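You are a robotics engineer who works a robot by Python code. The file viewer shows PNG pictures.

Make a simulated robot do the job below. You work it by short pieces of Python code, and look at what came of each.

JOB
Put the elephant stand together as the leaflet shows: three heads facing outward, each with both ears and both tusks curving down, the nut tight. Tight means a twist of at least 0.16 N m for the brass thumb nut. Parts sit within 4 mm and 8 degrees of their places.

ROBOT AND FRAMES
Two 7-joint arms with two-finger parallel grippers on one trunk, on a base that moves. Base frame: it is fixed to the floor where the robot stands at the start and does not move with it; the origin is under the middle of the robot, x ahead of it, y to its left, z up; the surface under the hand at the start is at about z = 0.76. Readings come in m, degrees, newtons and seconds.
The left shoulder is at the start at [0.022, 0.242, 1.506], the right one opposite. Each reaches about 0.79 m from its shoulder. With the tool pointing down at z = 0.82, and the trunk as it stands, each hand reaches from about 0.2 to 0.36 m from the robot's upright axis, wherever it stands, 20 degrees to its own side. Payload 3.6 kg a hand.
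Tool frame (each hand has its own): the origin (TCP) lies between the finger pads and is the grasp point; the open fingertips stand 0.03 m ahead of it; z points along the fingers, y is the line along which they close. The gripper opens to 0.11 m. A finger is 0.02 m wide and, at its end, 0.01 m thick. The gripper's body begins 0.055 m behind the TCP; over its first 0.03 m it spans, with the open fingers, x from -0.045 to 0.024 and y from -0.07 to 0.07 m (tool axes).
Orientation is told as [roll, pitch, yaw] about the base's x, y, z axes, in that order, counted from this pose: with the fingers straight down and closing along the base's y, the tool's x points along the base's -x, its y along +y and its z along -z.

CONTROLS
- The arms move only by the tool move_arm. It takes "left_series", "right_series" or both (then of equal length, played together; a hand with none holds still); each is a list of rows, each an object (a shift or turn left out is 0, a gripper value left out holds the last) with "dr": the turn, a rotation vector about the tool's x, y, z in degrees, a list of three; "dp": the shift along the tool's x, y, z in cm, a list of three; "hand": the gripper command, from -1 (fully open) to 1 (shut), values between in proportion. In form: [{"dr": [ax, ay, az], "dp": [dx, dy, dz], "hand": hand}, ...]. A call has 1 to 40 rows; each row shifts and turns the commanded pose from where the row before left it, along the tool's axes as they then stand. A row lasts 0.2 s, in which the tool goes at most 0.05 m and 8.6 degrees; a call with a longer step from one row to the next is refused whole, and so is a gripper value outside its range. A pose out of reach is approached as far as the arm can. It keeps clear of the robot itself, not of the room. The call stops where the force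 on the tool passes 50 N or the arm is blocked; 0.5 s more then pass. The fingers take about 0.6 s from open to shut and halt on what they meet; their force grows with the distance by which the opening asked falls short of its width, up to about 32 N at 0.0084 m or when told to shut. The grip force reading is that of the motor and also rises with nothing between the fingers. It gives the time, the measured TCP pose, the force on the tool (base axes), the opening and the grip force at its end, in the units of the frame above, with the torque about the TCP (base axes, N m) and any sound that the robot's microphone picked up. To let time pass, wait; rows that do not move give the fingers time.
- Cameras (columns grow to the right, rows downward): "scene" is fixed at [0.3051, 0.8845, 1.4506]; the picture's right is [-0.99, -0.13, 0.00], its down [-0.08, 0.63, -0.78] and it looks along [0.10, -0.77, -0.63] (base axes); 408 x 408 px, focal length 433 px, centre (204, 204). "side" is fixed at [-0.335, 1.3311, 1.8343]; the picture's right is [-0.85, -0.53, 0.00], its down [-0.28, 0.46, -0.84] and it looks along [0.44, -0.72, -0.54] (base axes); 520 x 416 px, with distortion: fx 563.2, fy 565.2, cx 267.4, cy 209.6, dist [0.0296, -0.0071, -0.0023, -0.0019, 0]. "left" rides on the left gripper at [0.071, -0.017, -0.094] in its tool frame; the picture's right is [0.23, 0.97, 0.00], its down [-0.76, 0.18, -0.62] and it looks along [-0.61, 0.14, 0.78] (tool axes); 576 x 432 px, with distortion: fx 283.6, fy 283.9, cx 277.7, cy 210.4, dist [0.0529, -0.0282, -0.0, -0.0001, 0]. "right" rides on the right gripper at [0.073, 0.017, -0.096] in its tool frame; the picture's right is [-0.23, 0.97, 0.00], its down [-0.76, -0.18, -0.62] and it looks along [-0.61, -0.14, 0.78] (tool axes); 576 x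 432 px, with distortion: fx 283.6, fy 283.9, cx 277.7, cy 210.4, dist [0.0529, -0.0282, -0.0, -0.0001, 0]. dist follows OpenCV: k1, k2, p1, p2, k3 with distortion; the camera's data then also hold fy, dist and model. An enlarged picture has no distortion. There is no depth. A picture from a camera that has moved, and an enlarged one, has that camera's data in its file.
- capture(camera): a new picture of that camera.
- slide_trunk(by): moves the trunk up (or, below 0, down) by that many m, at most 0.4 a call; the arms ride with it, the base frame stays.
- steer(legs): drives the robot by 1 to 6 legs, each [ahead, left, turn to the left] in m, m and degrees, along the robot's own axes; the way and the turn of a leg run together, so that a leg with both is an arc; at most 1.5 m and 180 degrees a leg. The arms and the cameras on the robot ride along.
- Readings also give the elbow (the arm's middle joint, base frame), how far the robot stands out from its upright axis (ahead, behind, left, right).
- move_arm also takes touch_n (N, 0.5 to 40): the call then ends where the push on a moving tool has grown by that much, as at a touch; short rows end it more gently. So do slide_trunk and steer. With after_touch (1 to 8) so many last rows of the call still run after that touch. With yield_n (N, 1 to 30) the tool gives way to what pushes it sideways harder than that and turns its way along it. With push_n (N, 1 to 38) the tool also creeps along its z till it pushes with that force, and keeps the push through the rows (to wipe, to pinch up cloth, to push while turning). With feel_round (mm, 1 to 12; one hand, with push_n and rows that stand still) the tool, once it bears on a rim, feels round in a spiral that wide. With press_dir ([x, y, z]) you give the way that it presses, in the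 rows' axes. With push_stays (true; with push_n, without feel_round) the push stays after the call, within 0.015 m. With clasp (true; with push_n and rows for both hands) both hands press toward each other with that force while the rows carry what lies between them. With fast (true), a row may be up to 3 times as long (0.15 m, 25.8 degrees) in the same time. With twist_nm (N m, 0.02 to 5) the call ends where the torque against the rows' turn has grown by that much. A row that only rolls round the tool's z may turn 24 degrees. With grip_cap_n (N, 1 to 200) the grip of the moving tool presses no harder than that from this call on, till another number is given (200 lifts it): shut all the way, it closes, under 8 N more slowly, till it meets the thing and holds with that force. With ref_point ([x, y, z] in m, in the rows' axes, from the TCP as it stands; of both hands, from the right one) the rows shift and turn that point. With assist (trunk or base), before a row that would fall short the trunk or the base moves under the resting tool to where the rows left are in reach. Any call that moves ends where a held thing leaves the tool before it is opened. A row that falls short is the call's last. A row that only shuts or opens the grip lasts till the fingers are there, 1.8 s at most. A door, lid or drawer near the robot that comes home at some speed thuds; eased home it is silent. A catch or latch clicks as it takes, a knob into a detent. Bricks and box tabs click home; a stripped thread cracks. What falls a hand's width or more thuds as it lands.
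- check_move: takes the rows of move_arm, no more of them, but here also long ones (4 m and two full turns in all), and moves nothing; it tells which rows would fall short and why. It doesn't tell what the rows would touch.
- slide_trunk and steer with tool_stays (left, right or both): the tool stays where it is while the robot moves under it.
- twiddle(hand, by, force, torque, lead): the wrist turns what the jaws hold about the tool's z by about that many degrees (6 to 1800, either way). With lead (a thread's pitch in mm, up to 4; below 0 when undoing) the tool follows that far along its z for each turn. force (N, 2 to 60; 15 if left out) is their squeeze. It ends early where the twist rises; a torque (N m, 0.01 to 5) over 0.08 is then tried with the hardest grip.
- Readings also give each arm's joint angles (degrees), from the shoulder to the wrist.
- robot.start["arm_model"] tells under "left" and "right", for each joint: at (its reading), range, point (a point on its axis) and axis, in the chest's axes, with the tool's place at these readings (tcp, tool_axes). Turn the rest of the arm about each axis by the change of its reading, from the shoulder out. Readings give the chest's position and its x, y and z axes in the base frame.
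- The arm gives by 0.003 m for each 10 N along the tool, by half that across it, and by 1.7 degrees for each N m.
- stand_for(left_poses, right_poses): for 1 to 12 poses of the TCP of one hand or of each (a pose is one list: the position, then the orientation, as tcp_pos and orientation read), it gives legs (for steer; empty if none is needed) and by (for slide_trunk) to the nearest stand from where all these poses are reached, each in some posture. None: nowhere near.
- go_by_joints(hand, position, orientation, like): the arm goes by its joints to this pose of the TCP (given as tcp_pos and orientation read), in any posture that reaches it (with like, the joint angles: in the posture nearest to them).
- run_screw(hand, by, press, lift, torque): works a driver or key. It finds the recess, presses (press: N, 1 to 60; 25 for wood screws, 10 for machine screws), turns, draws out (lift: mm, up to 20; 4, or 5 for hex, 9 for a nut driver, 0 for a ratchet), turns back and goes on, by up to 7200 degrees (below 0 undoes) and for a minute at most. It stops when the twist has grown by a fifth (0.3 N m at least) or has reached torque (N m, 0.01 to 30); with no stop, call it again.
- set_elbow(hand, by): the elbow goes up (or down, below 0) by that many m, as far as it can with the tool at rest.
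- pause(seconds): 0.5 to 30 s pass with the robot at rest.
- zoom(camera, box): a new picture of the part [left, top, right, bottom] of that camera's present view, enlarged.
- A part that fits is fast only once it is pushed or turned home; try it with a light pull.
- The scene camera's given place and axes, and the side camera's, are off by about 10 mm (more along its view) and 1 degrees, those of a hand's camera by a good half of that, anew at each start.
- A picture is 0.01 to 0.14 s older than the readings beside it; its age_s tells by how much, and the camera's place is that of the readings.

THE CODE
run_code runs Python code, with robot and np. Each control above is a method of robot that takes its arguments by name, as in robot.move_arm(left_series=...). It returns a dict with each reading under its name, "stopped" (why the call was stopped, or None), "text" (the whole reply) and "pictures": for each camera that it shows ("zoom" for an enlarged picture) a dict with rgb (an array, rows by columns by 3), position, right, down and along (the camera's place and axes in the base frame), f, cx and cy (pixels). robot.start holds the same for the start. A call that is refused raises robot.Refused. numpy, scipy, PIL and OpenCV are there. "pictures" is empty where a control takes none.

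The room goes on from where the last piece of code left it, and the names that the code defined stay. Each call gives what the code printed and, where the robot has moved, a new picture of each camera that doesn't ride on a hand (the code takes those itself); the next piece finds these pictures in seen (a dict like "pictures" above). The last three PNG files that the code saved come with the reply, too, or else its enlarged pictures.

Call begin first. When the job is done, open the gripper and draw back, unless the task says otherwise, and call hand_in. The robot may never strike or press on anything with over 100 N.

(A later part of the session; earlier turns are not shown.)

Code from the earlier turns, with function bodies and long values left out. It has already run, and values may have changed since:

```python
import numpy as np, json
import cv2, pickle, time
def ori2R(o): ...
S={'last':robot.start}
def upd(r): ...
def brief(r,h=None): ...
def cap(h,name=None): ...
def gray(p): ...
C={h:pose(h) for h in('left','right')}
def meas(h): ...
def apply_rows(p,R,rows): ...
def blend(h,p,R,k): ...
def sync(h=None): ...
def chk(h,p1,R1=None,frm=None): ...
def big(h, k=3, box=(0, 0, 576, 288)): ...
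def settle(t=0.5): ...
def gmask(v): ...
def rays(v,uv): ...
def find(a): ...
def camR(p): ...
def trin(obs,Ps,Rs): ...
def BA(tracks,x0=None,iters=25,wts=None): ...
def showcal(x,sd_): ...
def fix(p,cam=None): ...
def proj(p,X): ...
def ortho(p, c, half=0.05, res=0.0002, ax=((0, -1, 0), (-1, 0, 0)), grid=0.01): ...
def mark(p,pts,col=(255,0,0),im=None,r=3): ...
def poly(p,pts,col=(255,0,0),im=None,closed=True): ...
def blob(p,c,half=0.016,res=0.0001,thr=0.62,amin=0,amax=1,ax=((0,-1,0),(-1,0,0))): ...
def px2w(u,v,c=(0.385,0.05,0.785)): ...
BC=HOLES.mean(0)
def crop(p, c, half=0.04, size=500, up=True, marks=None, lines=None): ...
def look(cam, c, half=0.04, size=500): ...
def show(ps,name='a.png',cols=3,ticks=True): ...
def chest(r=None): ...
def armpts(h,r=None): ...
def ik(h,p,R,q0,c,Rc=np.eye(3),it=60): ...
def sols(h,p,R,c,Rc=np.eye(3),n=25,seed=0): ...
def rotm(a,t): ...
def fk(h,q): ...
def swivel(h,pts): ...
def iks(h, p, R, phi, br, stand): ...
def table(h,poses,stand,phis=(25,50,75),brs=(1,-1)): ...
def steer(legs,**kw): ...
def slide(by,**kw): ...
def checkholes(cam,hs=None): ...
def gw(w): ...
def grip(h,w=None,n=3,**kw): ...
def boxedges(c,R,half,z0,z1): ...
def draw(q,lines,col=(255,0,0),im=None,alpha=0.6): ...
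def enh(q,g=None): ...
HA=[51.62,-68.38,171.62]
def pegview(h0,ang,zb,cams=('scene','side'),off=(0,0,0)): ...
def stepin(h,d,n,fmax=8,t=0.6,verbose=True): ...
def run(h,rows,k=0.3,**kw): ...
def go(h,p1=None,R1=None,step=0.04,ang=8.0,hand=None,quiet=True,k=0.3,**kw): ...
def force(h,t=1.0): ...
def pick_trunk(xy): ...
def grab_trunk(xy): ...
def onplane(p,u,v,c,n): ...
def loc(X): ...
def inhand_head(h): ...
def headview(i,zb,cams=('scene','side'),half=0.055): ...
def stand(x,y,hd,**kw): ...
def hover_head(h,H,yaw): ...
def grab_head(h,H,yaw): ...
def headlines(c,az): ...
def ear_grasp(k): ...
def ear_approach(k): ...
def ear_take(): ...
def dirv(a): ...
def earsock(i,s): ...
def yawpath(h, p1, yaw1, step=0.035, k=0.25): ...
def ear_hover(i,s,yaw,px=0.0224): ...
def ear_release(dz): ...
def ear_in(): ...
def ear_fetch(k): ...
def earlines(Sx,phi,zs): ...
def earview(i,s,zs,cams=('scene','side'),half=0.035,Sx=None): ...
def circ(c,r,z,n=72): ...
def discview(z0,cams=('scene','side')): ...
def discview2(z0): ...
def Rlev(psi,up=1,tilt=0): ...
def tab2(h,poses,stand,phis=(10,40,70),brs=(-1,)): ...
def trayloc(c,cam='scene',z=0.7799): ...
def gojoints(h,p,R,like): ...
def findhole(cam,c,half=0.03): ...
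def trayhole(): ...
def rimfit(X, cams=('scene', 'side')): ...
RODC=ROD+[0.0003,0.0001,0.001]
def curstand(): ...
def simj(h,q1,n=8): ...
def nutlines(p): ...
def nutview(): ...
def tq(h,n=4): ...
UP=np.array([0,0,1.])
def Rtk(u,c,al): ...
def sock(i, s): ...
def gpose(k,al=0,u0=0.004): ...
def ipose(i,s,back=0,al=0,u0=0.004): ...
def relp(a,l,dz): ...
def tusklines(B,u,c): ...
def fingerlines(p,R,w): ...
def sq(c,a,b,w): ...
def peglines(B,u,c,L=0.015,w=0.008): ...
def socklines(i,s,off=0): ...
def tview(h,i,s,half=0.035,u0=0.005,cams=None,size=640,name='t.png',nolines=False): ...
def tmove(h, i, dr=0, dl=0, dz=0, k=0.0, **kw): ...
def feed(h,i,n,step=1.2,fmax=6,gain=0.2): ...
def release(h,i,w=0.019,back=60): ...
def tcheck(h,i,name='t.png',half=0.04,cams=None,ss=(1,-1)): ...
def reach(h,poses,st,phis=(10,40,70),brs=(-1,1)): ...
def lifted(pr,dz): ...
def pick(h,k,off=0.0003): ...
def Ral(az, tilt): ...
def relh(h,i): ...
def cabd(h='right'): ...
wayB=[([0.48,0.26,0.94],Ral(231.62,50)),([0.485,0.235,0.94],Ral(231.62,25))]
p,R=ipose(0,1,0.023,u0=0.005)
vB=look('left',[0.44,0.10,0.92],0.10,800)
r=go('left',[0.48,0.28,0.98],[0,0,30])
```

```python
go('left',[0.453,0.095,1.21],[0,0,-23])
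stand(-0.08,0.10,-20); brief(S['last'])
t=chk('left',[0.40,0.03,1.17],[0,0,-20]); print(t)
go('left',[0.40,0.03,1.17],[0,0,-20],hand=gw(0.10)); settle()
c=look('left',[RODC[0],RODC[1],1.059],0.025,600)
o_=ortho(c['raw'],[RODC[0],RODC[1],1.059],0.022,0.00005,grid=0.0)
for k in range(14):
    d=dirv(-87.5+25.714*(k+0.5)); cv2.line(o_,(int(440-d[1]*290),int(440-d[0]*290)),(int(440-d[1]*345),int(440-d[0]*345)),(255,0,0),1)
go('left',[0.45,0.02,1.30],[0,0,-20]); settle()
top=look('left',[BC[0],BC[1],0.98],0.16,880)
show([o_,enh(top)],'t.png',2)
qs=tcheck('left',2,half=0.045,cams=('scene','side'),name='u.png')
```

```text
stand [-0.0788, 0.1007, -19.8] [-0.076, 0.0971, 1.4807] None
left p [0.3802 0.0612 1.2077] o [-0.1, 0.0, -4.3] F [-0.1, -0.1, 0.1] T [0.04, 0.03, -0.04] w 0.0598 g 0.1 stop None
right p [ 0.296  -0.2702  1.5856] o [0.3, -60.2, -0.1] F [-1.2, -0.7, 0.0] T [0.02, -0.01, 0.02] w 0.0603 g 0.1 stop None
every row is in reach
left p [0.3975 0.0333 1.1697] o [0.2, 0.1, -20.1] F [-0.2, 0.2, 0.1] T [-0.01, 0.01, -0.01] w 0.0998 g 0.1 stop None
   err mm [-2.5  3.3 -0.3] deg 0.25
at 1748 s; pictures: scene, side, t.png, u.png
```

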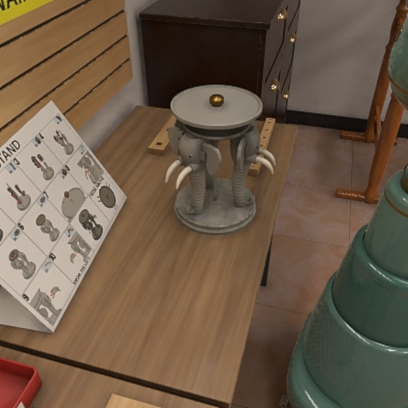

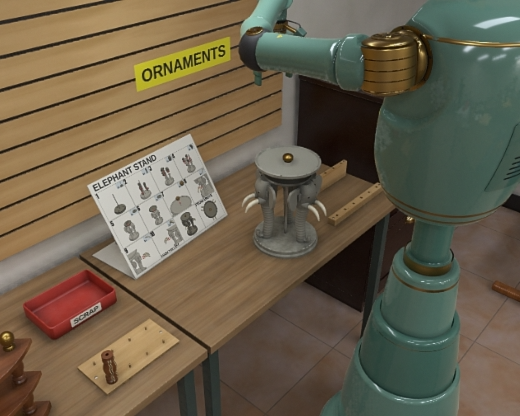

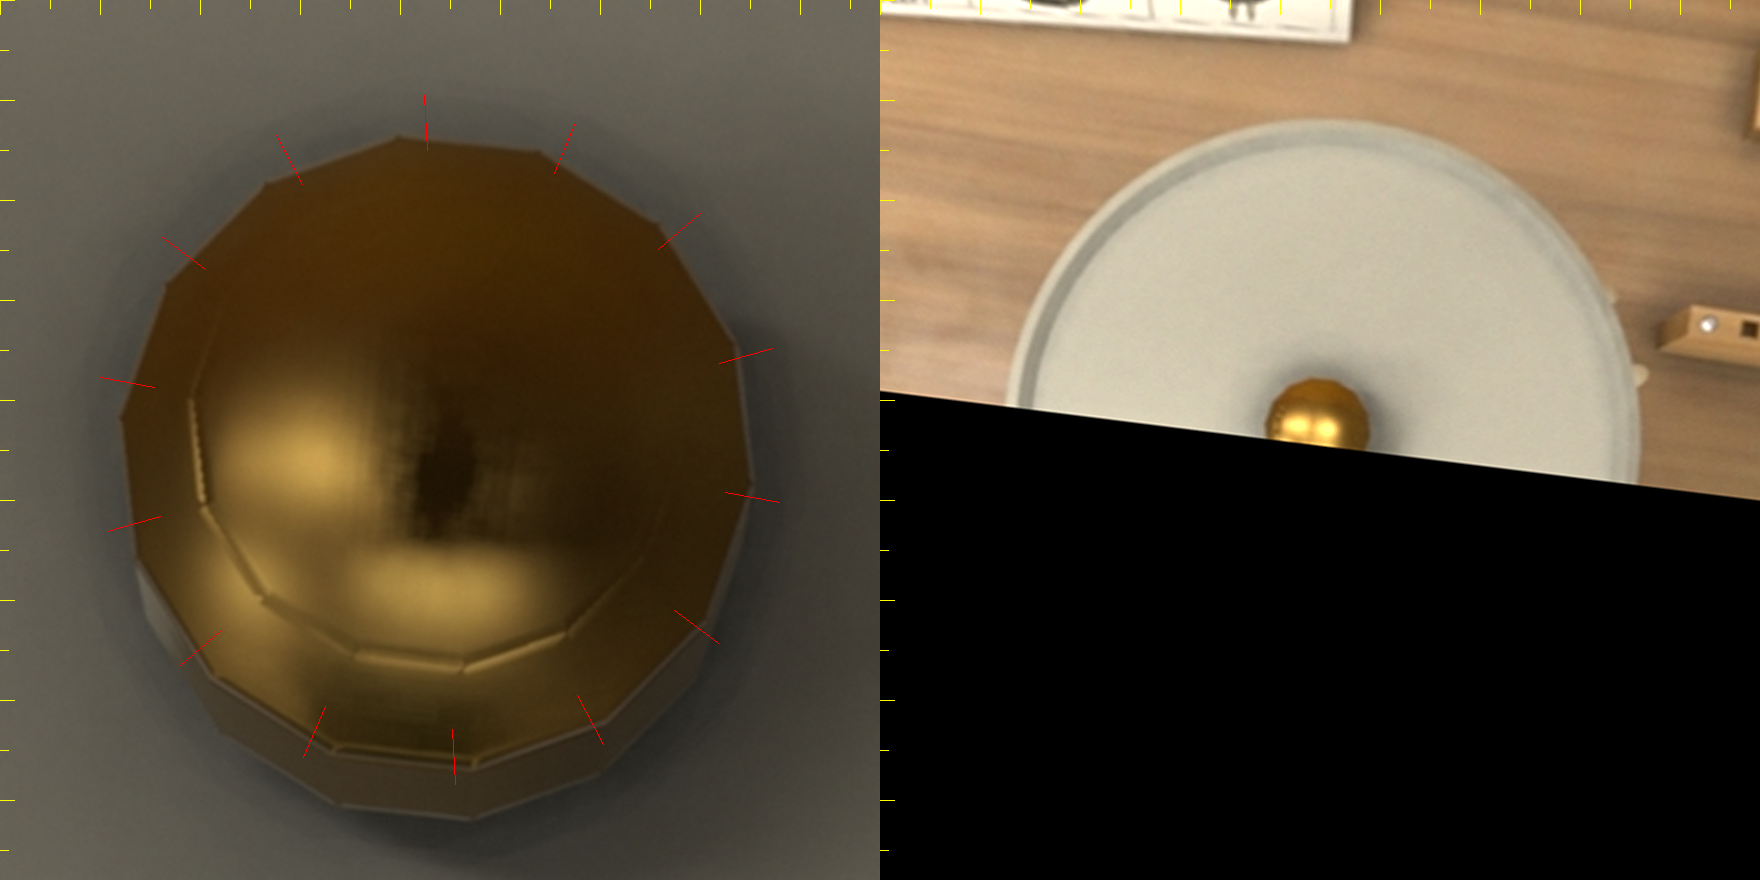

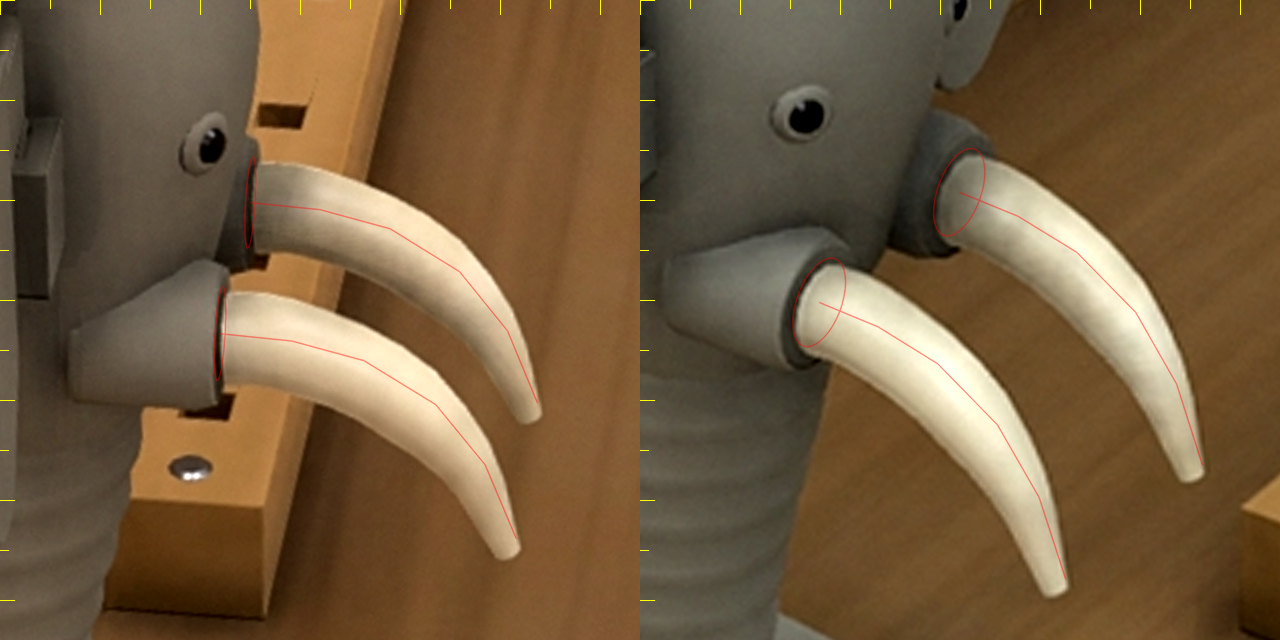

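```python
go('left',[0.3890,0.0371,1.13],[0,0,-32.1],hand=gw(0.05))
r=go('left',[0.3890,0.0371,1.0785],[0,0,-32.1],step=0.01,touch_n=3,quiet=False); settle()
def nutang():
    c=look('left',[RODC[0],RODC[1],1.059],0.025,600)
    o_=ortho(c['raw'],[RODC[0],RODC[1],1.059],0.022,0.00005,grid=0.0)
    return o_
n0=nutang()
r=grip('left',None); brief(r,'left'); F,T=tq('left',3); print(F,T)
if np.linalg.norm(F[:2])>2: go('left',C['left'][0]+np.r_[F[:2],0]*0.0002,k=0.0); print(tq('left',2))
for k in range(14):
    r=run('left',[{'dr':[0,0,0.6]}],k=0.0); T1=r['left_wrist_torque']; F,T=tq('left',2); print(k,S['last']['left_orientation'],F,T1[2],T[2],S['last']['left_gripper_width'])
    if T[2]>0.24: break
r=grip('left',0.05); print(tq('left',3)); 
n1=nutang()
show([n0,n1],'t.png',2)
```

```text
left p [0.3891 0.0355 1.0804] o [-0.2, 0.1, -32.0] F [-0.4, 1.0, -0.3] T [0.01, -0.01, -0.01] w 0.0504 g 0.1 stop None
   err mm [ 0.1 -1.6  1.9] deg 0.25
left p [0.3892 0.036  1.0803] o [-0.1, 0.2, -32.2] F [2.5, 1.5, 1.6] T [0.0, 0.01, -0.02] w 0.0304 g 32.2 stop None
[1.84 1.51 1.65] [-0.013 -0.023  0.003]
(array([ 3.  , -1.52, -0.14]), array([ 0.01 , -0.06 ,  0.005]))
0 [-0.1, 0.1, -32.2] [ 2.92 -1.5  -0.18] 0.23 0.205 0.0306
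1 [-0.1, 0.0, -32.8] [ 2.72 -1.41 -0.01] 0.33 0.275 0.0306
(array([ 0.05, -0.17,  0.03]), array([-0.017,  0.003, -0.003]))
at 1763 s; pictures: scene, side, t.png
```

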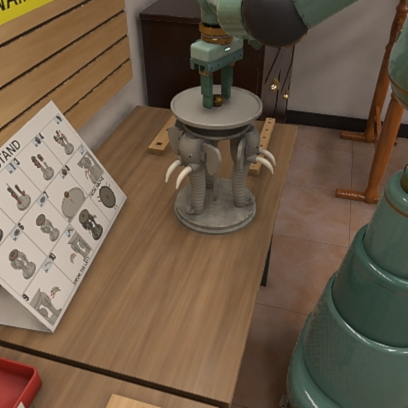

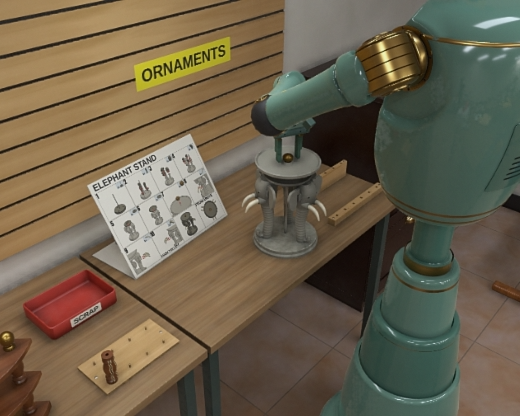

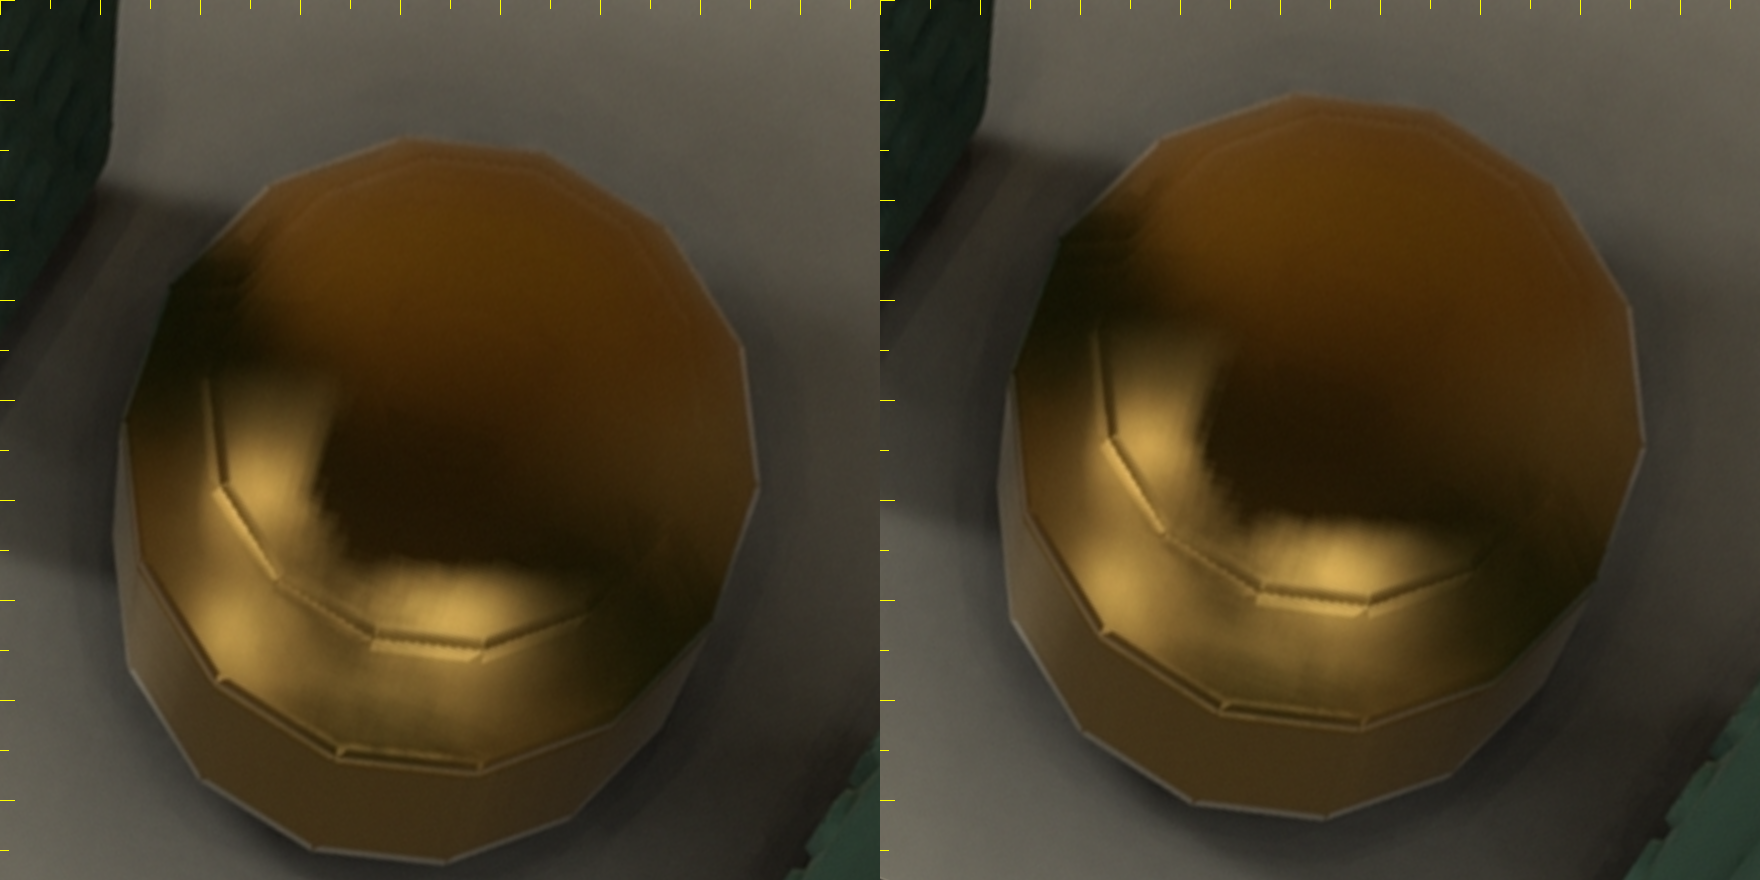

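```python
go('left',C['left'][0]+[0,0,0.13],step=0.02)
hd=S['last']['robot x, y, heading'][2]
pp=relp(0.48,0.20,0.08); t=chk('left',pp,[0,-60,hd-20]); print(t)
if t.startswith('every'): go('left',pp,[0,-60,hd-20],hand=-1)
t=chk('right',[0.33,-0.24,1.10],[0,0,65],frm=[([0.30,-0.27,1.30],[0,0,10])]); print(t)
if t.startswith('every'):
    go('right',[0.30,-0.27,1.30],[0,0,10],hand=-1); go('right',[0.33,-0.24,1.10],[0,0,65]); settle(); cabd()
    vC=look('right',[0.41,-0.02,0.93],0.14,900)
    L=sum([tusklines(sock(i,s),dirv(HA[i]),-UP) for s in(1,-1) for i in(1,2)],[])
    vS=look('scene',[0.3887,0.0373,0.92],0.18,900)
    show([draw(enh(vC),L,alpha=0.3),enh(vS)],'t.png',2)
```

```text
every row is in reach
every row is in reach
elbow [0.0661, -0.3303, 1.3479] to cabinet 0.427 [60.9, 27.4, -76.8, 73.2, 94.9, -97.8, -10.0]
at 1772 s; pictures: scene, side, t.png
```

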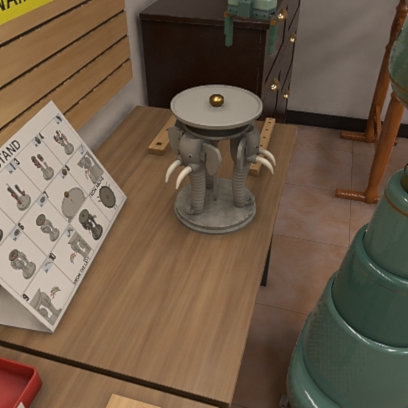

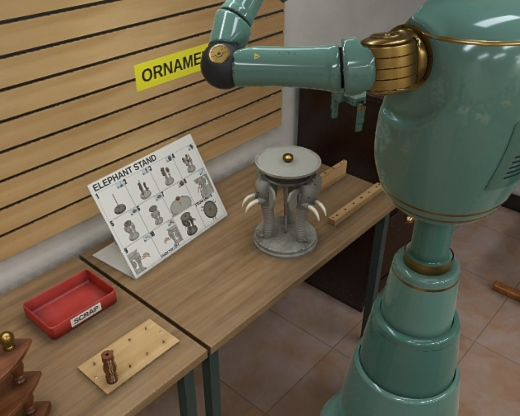

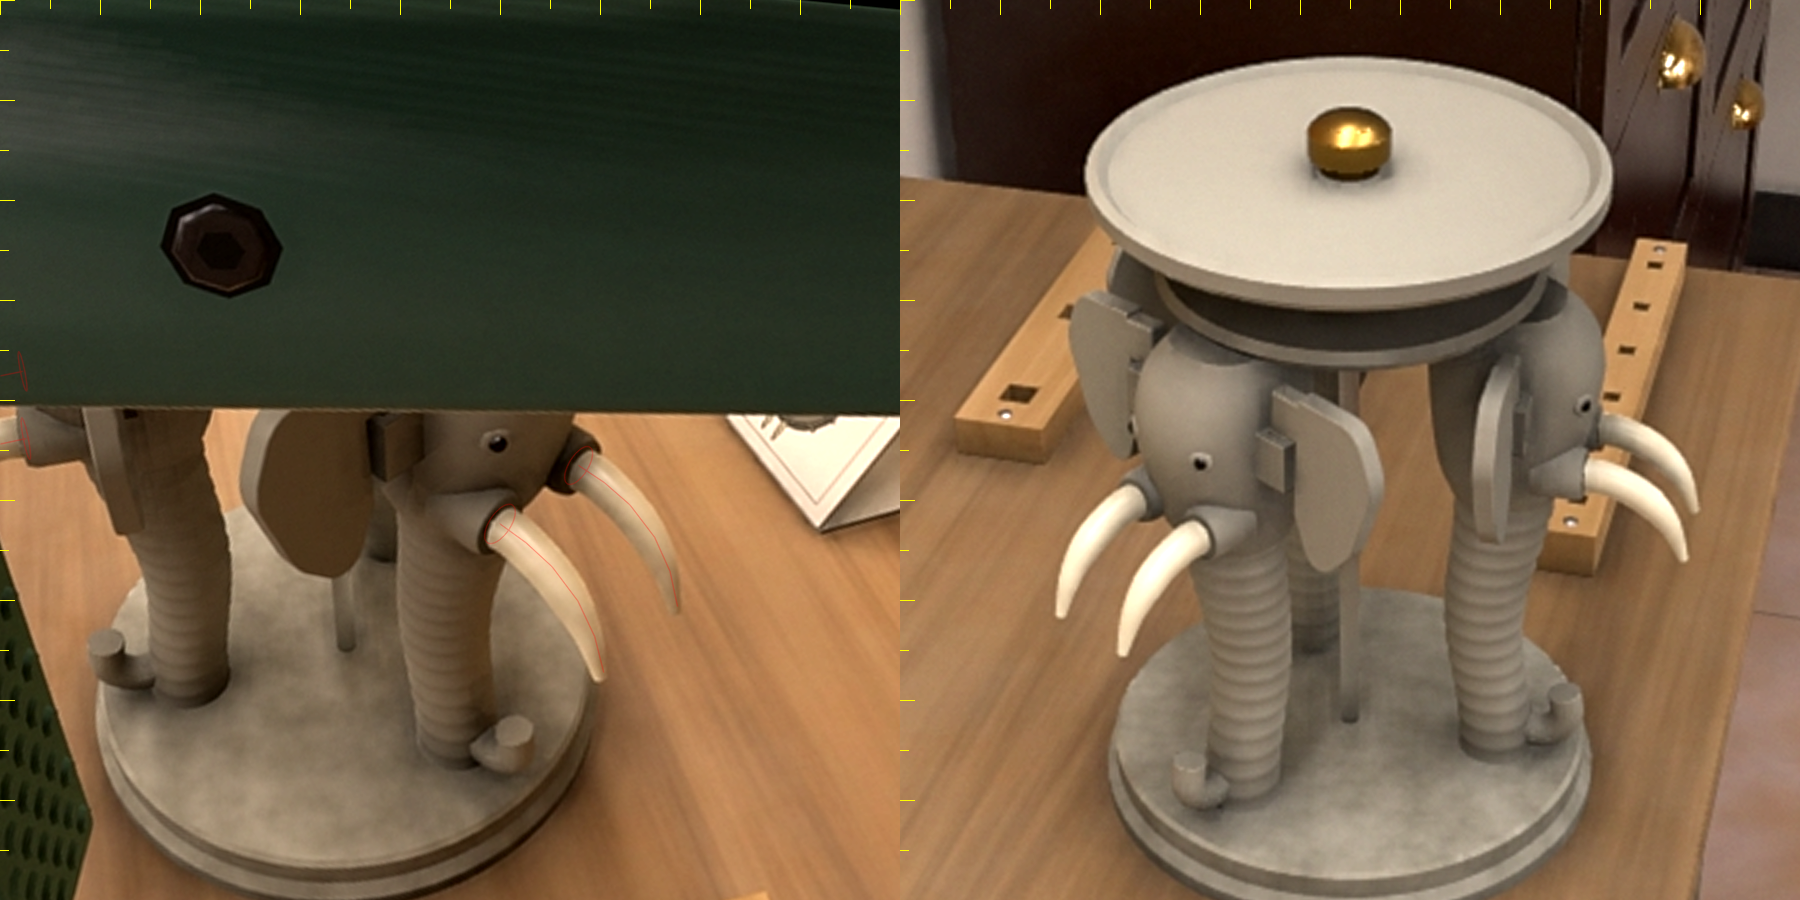

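```python
Rv=ori2R([0,-28,92]); pv=[0.42,-0.27,1.08]
t=chk('right',pv,Rv); print(t)
if t.startswith('every'):
    go('right',pv,Rv); settle()
    vC=look('right',[0.41,-0.02,0.94],0.15,900); show([enh(vC)],'t.png',1)
go('right',[0.28,-0.28,1.30],[0,0,10])
hd=S['last']['robot x, y, heading'][2]
pp=relp(0.46,-0.24,0.05); t=chk('right',pp,[0,-55,hd+15]); print(t)
if t.startswith('every'): go('right',pp,[0,-55,hd+15],hand=-1)
stand(-0.18,0.05,-8); r=upd(robot.pause(seconds=5)); brief(r)
s0=robot.start['pictures']; s1={c:robot.capture(camera=c)['pictures'][c] for c in('scene','side')}
up=lambda im: cv2.resize(im,None,fx=1.7,fy=1.7,interpolation=cv2.INTER_CUBIC)
show([up(s0['side']['rgb']),up(s1['side']['rgb'])],'u.png',2,ticks=False)
show([up(s0['scene']['rgb']),up(s1['scene']['rgb'])],'v.png',2,ticks=False)
```

```text
right hand would fall short: row 3 (row 3: the arm is stretched; short by 0.028 m and 10.0 degrees; the last pose is in reach with the trunk moved by -0.15 m; with assist the robot looks for a place from which the rows are in reach)
every row is in reach
stand [-0.1784, 0.0493, -7.7] [-0.1732, 0.0476, 1.4808] None
left p [0.3227 0.1836 1.5612] o [-0.4, -59.9, -27.4] F [-0.1, -0.4, -0.1] T [0.02, -0.01, 0.01] w 0.1103 g 0.0 stop None
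right p [ 0.2456 -0.2494  1.5328] o [0.0, -55.0, 7.0] F [-0.4, 1.1, -0.3] T [-0.01, 0.04, 0.01] w 0.11 g 0.0 stop None
at 1783 s; pictures: scene, side, u.png, v.png
```

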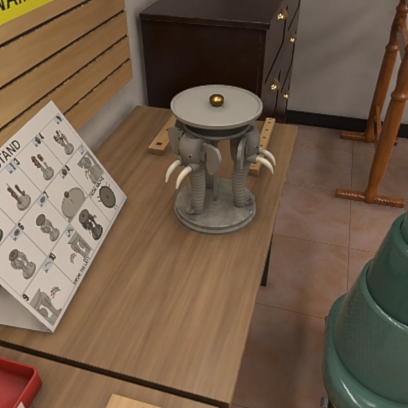

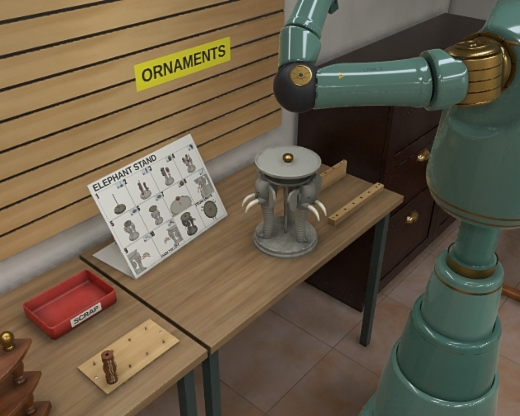

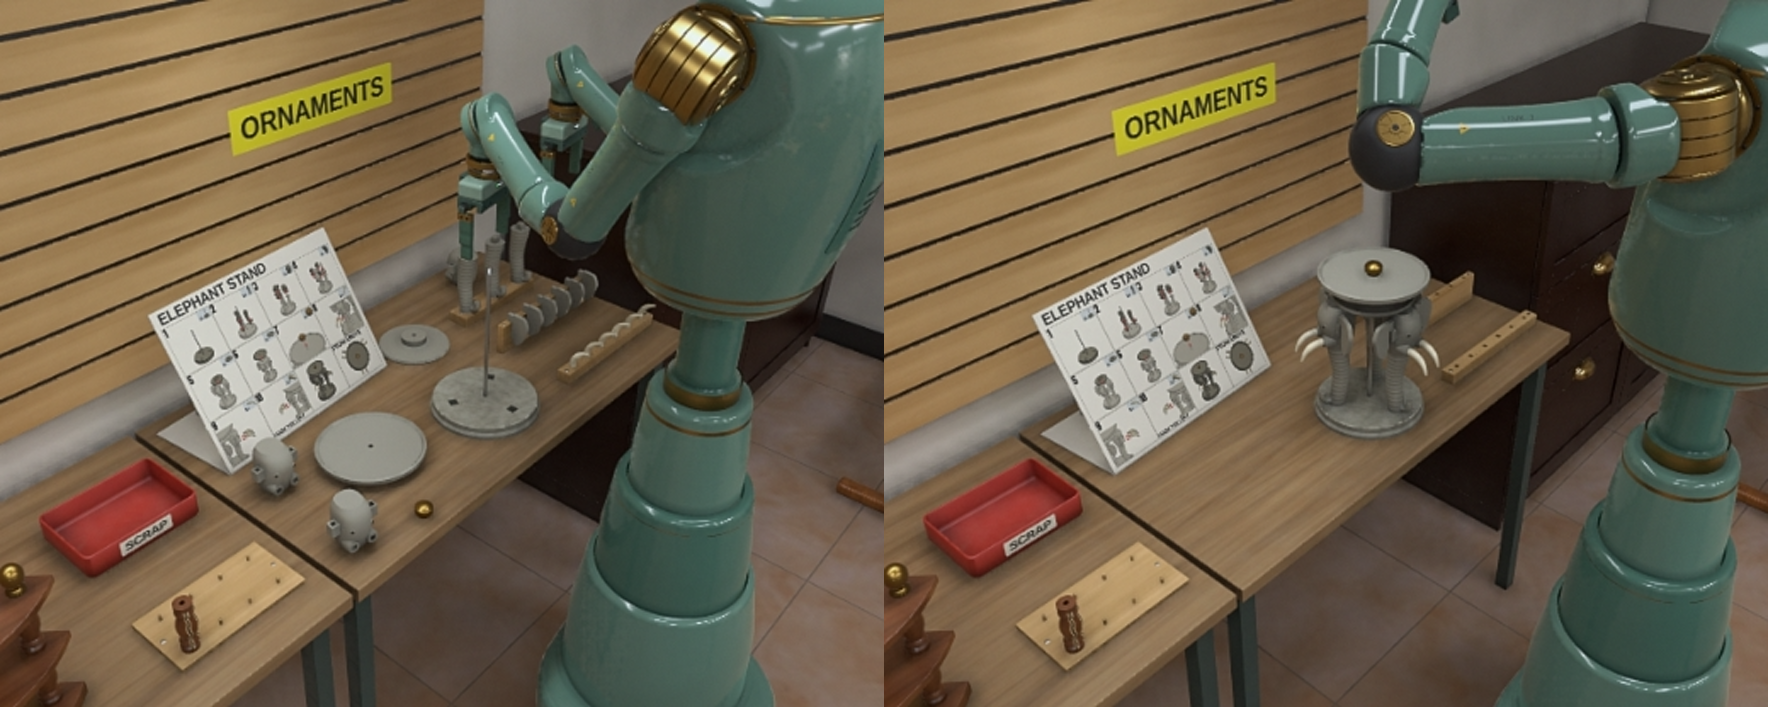

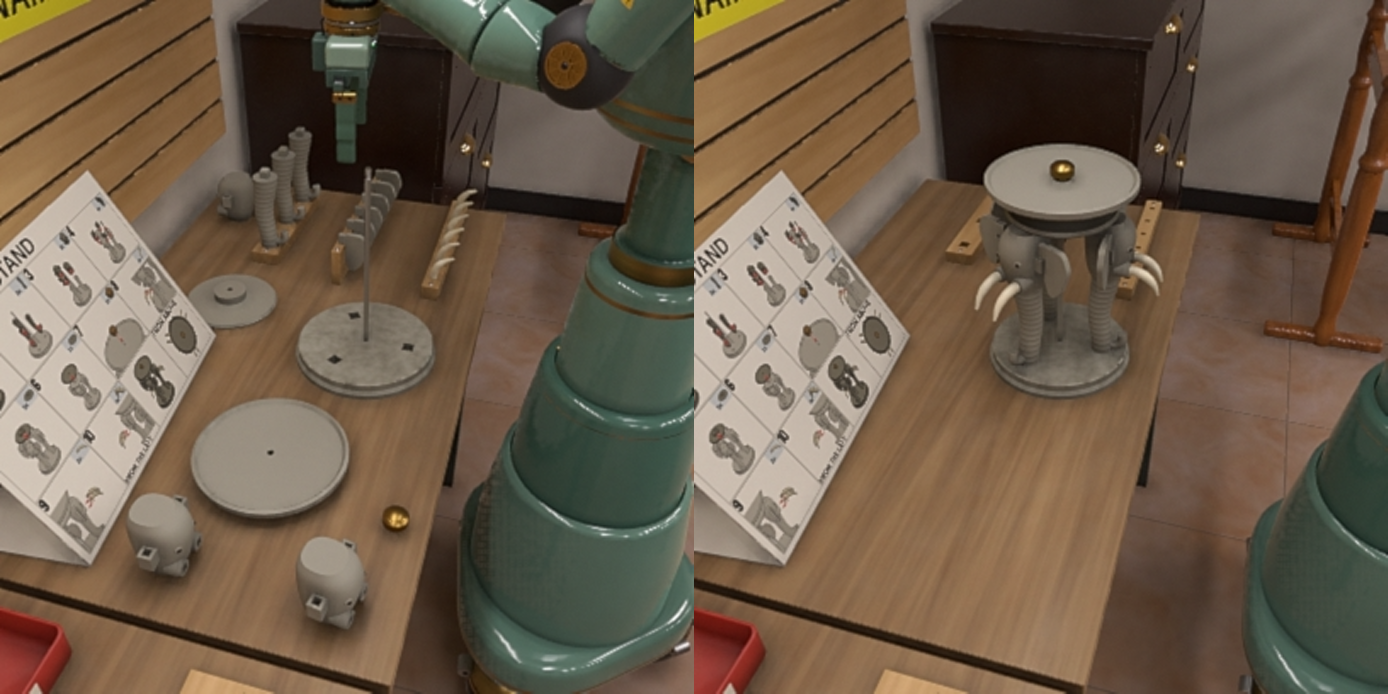

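Request:
hand_in()

```text
Handed in.
```

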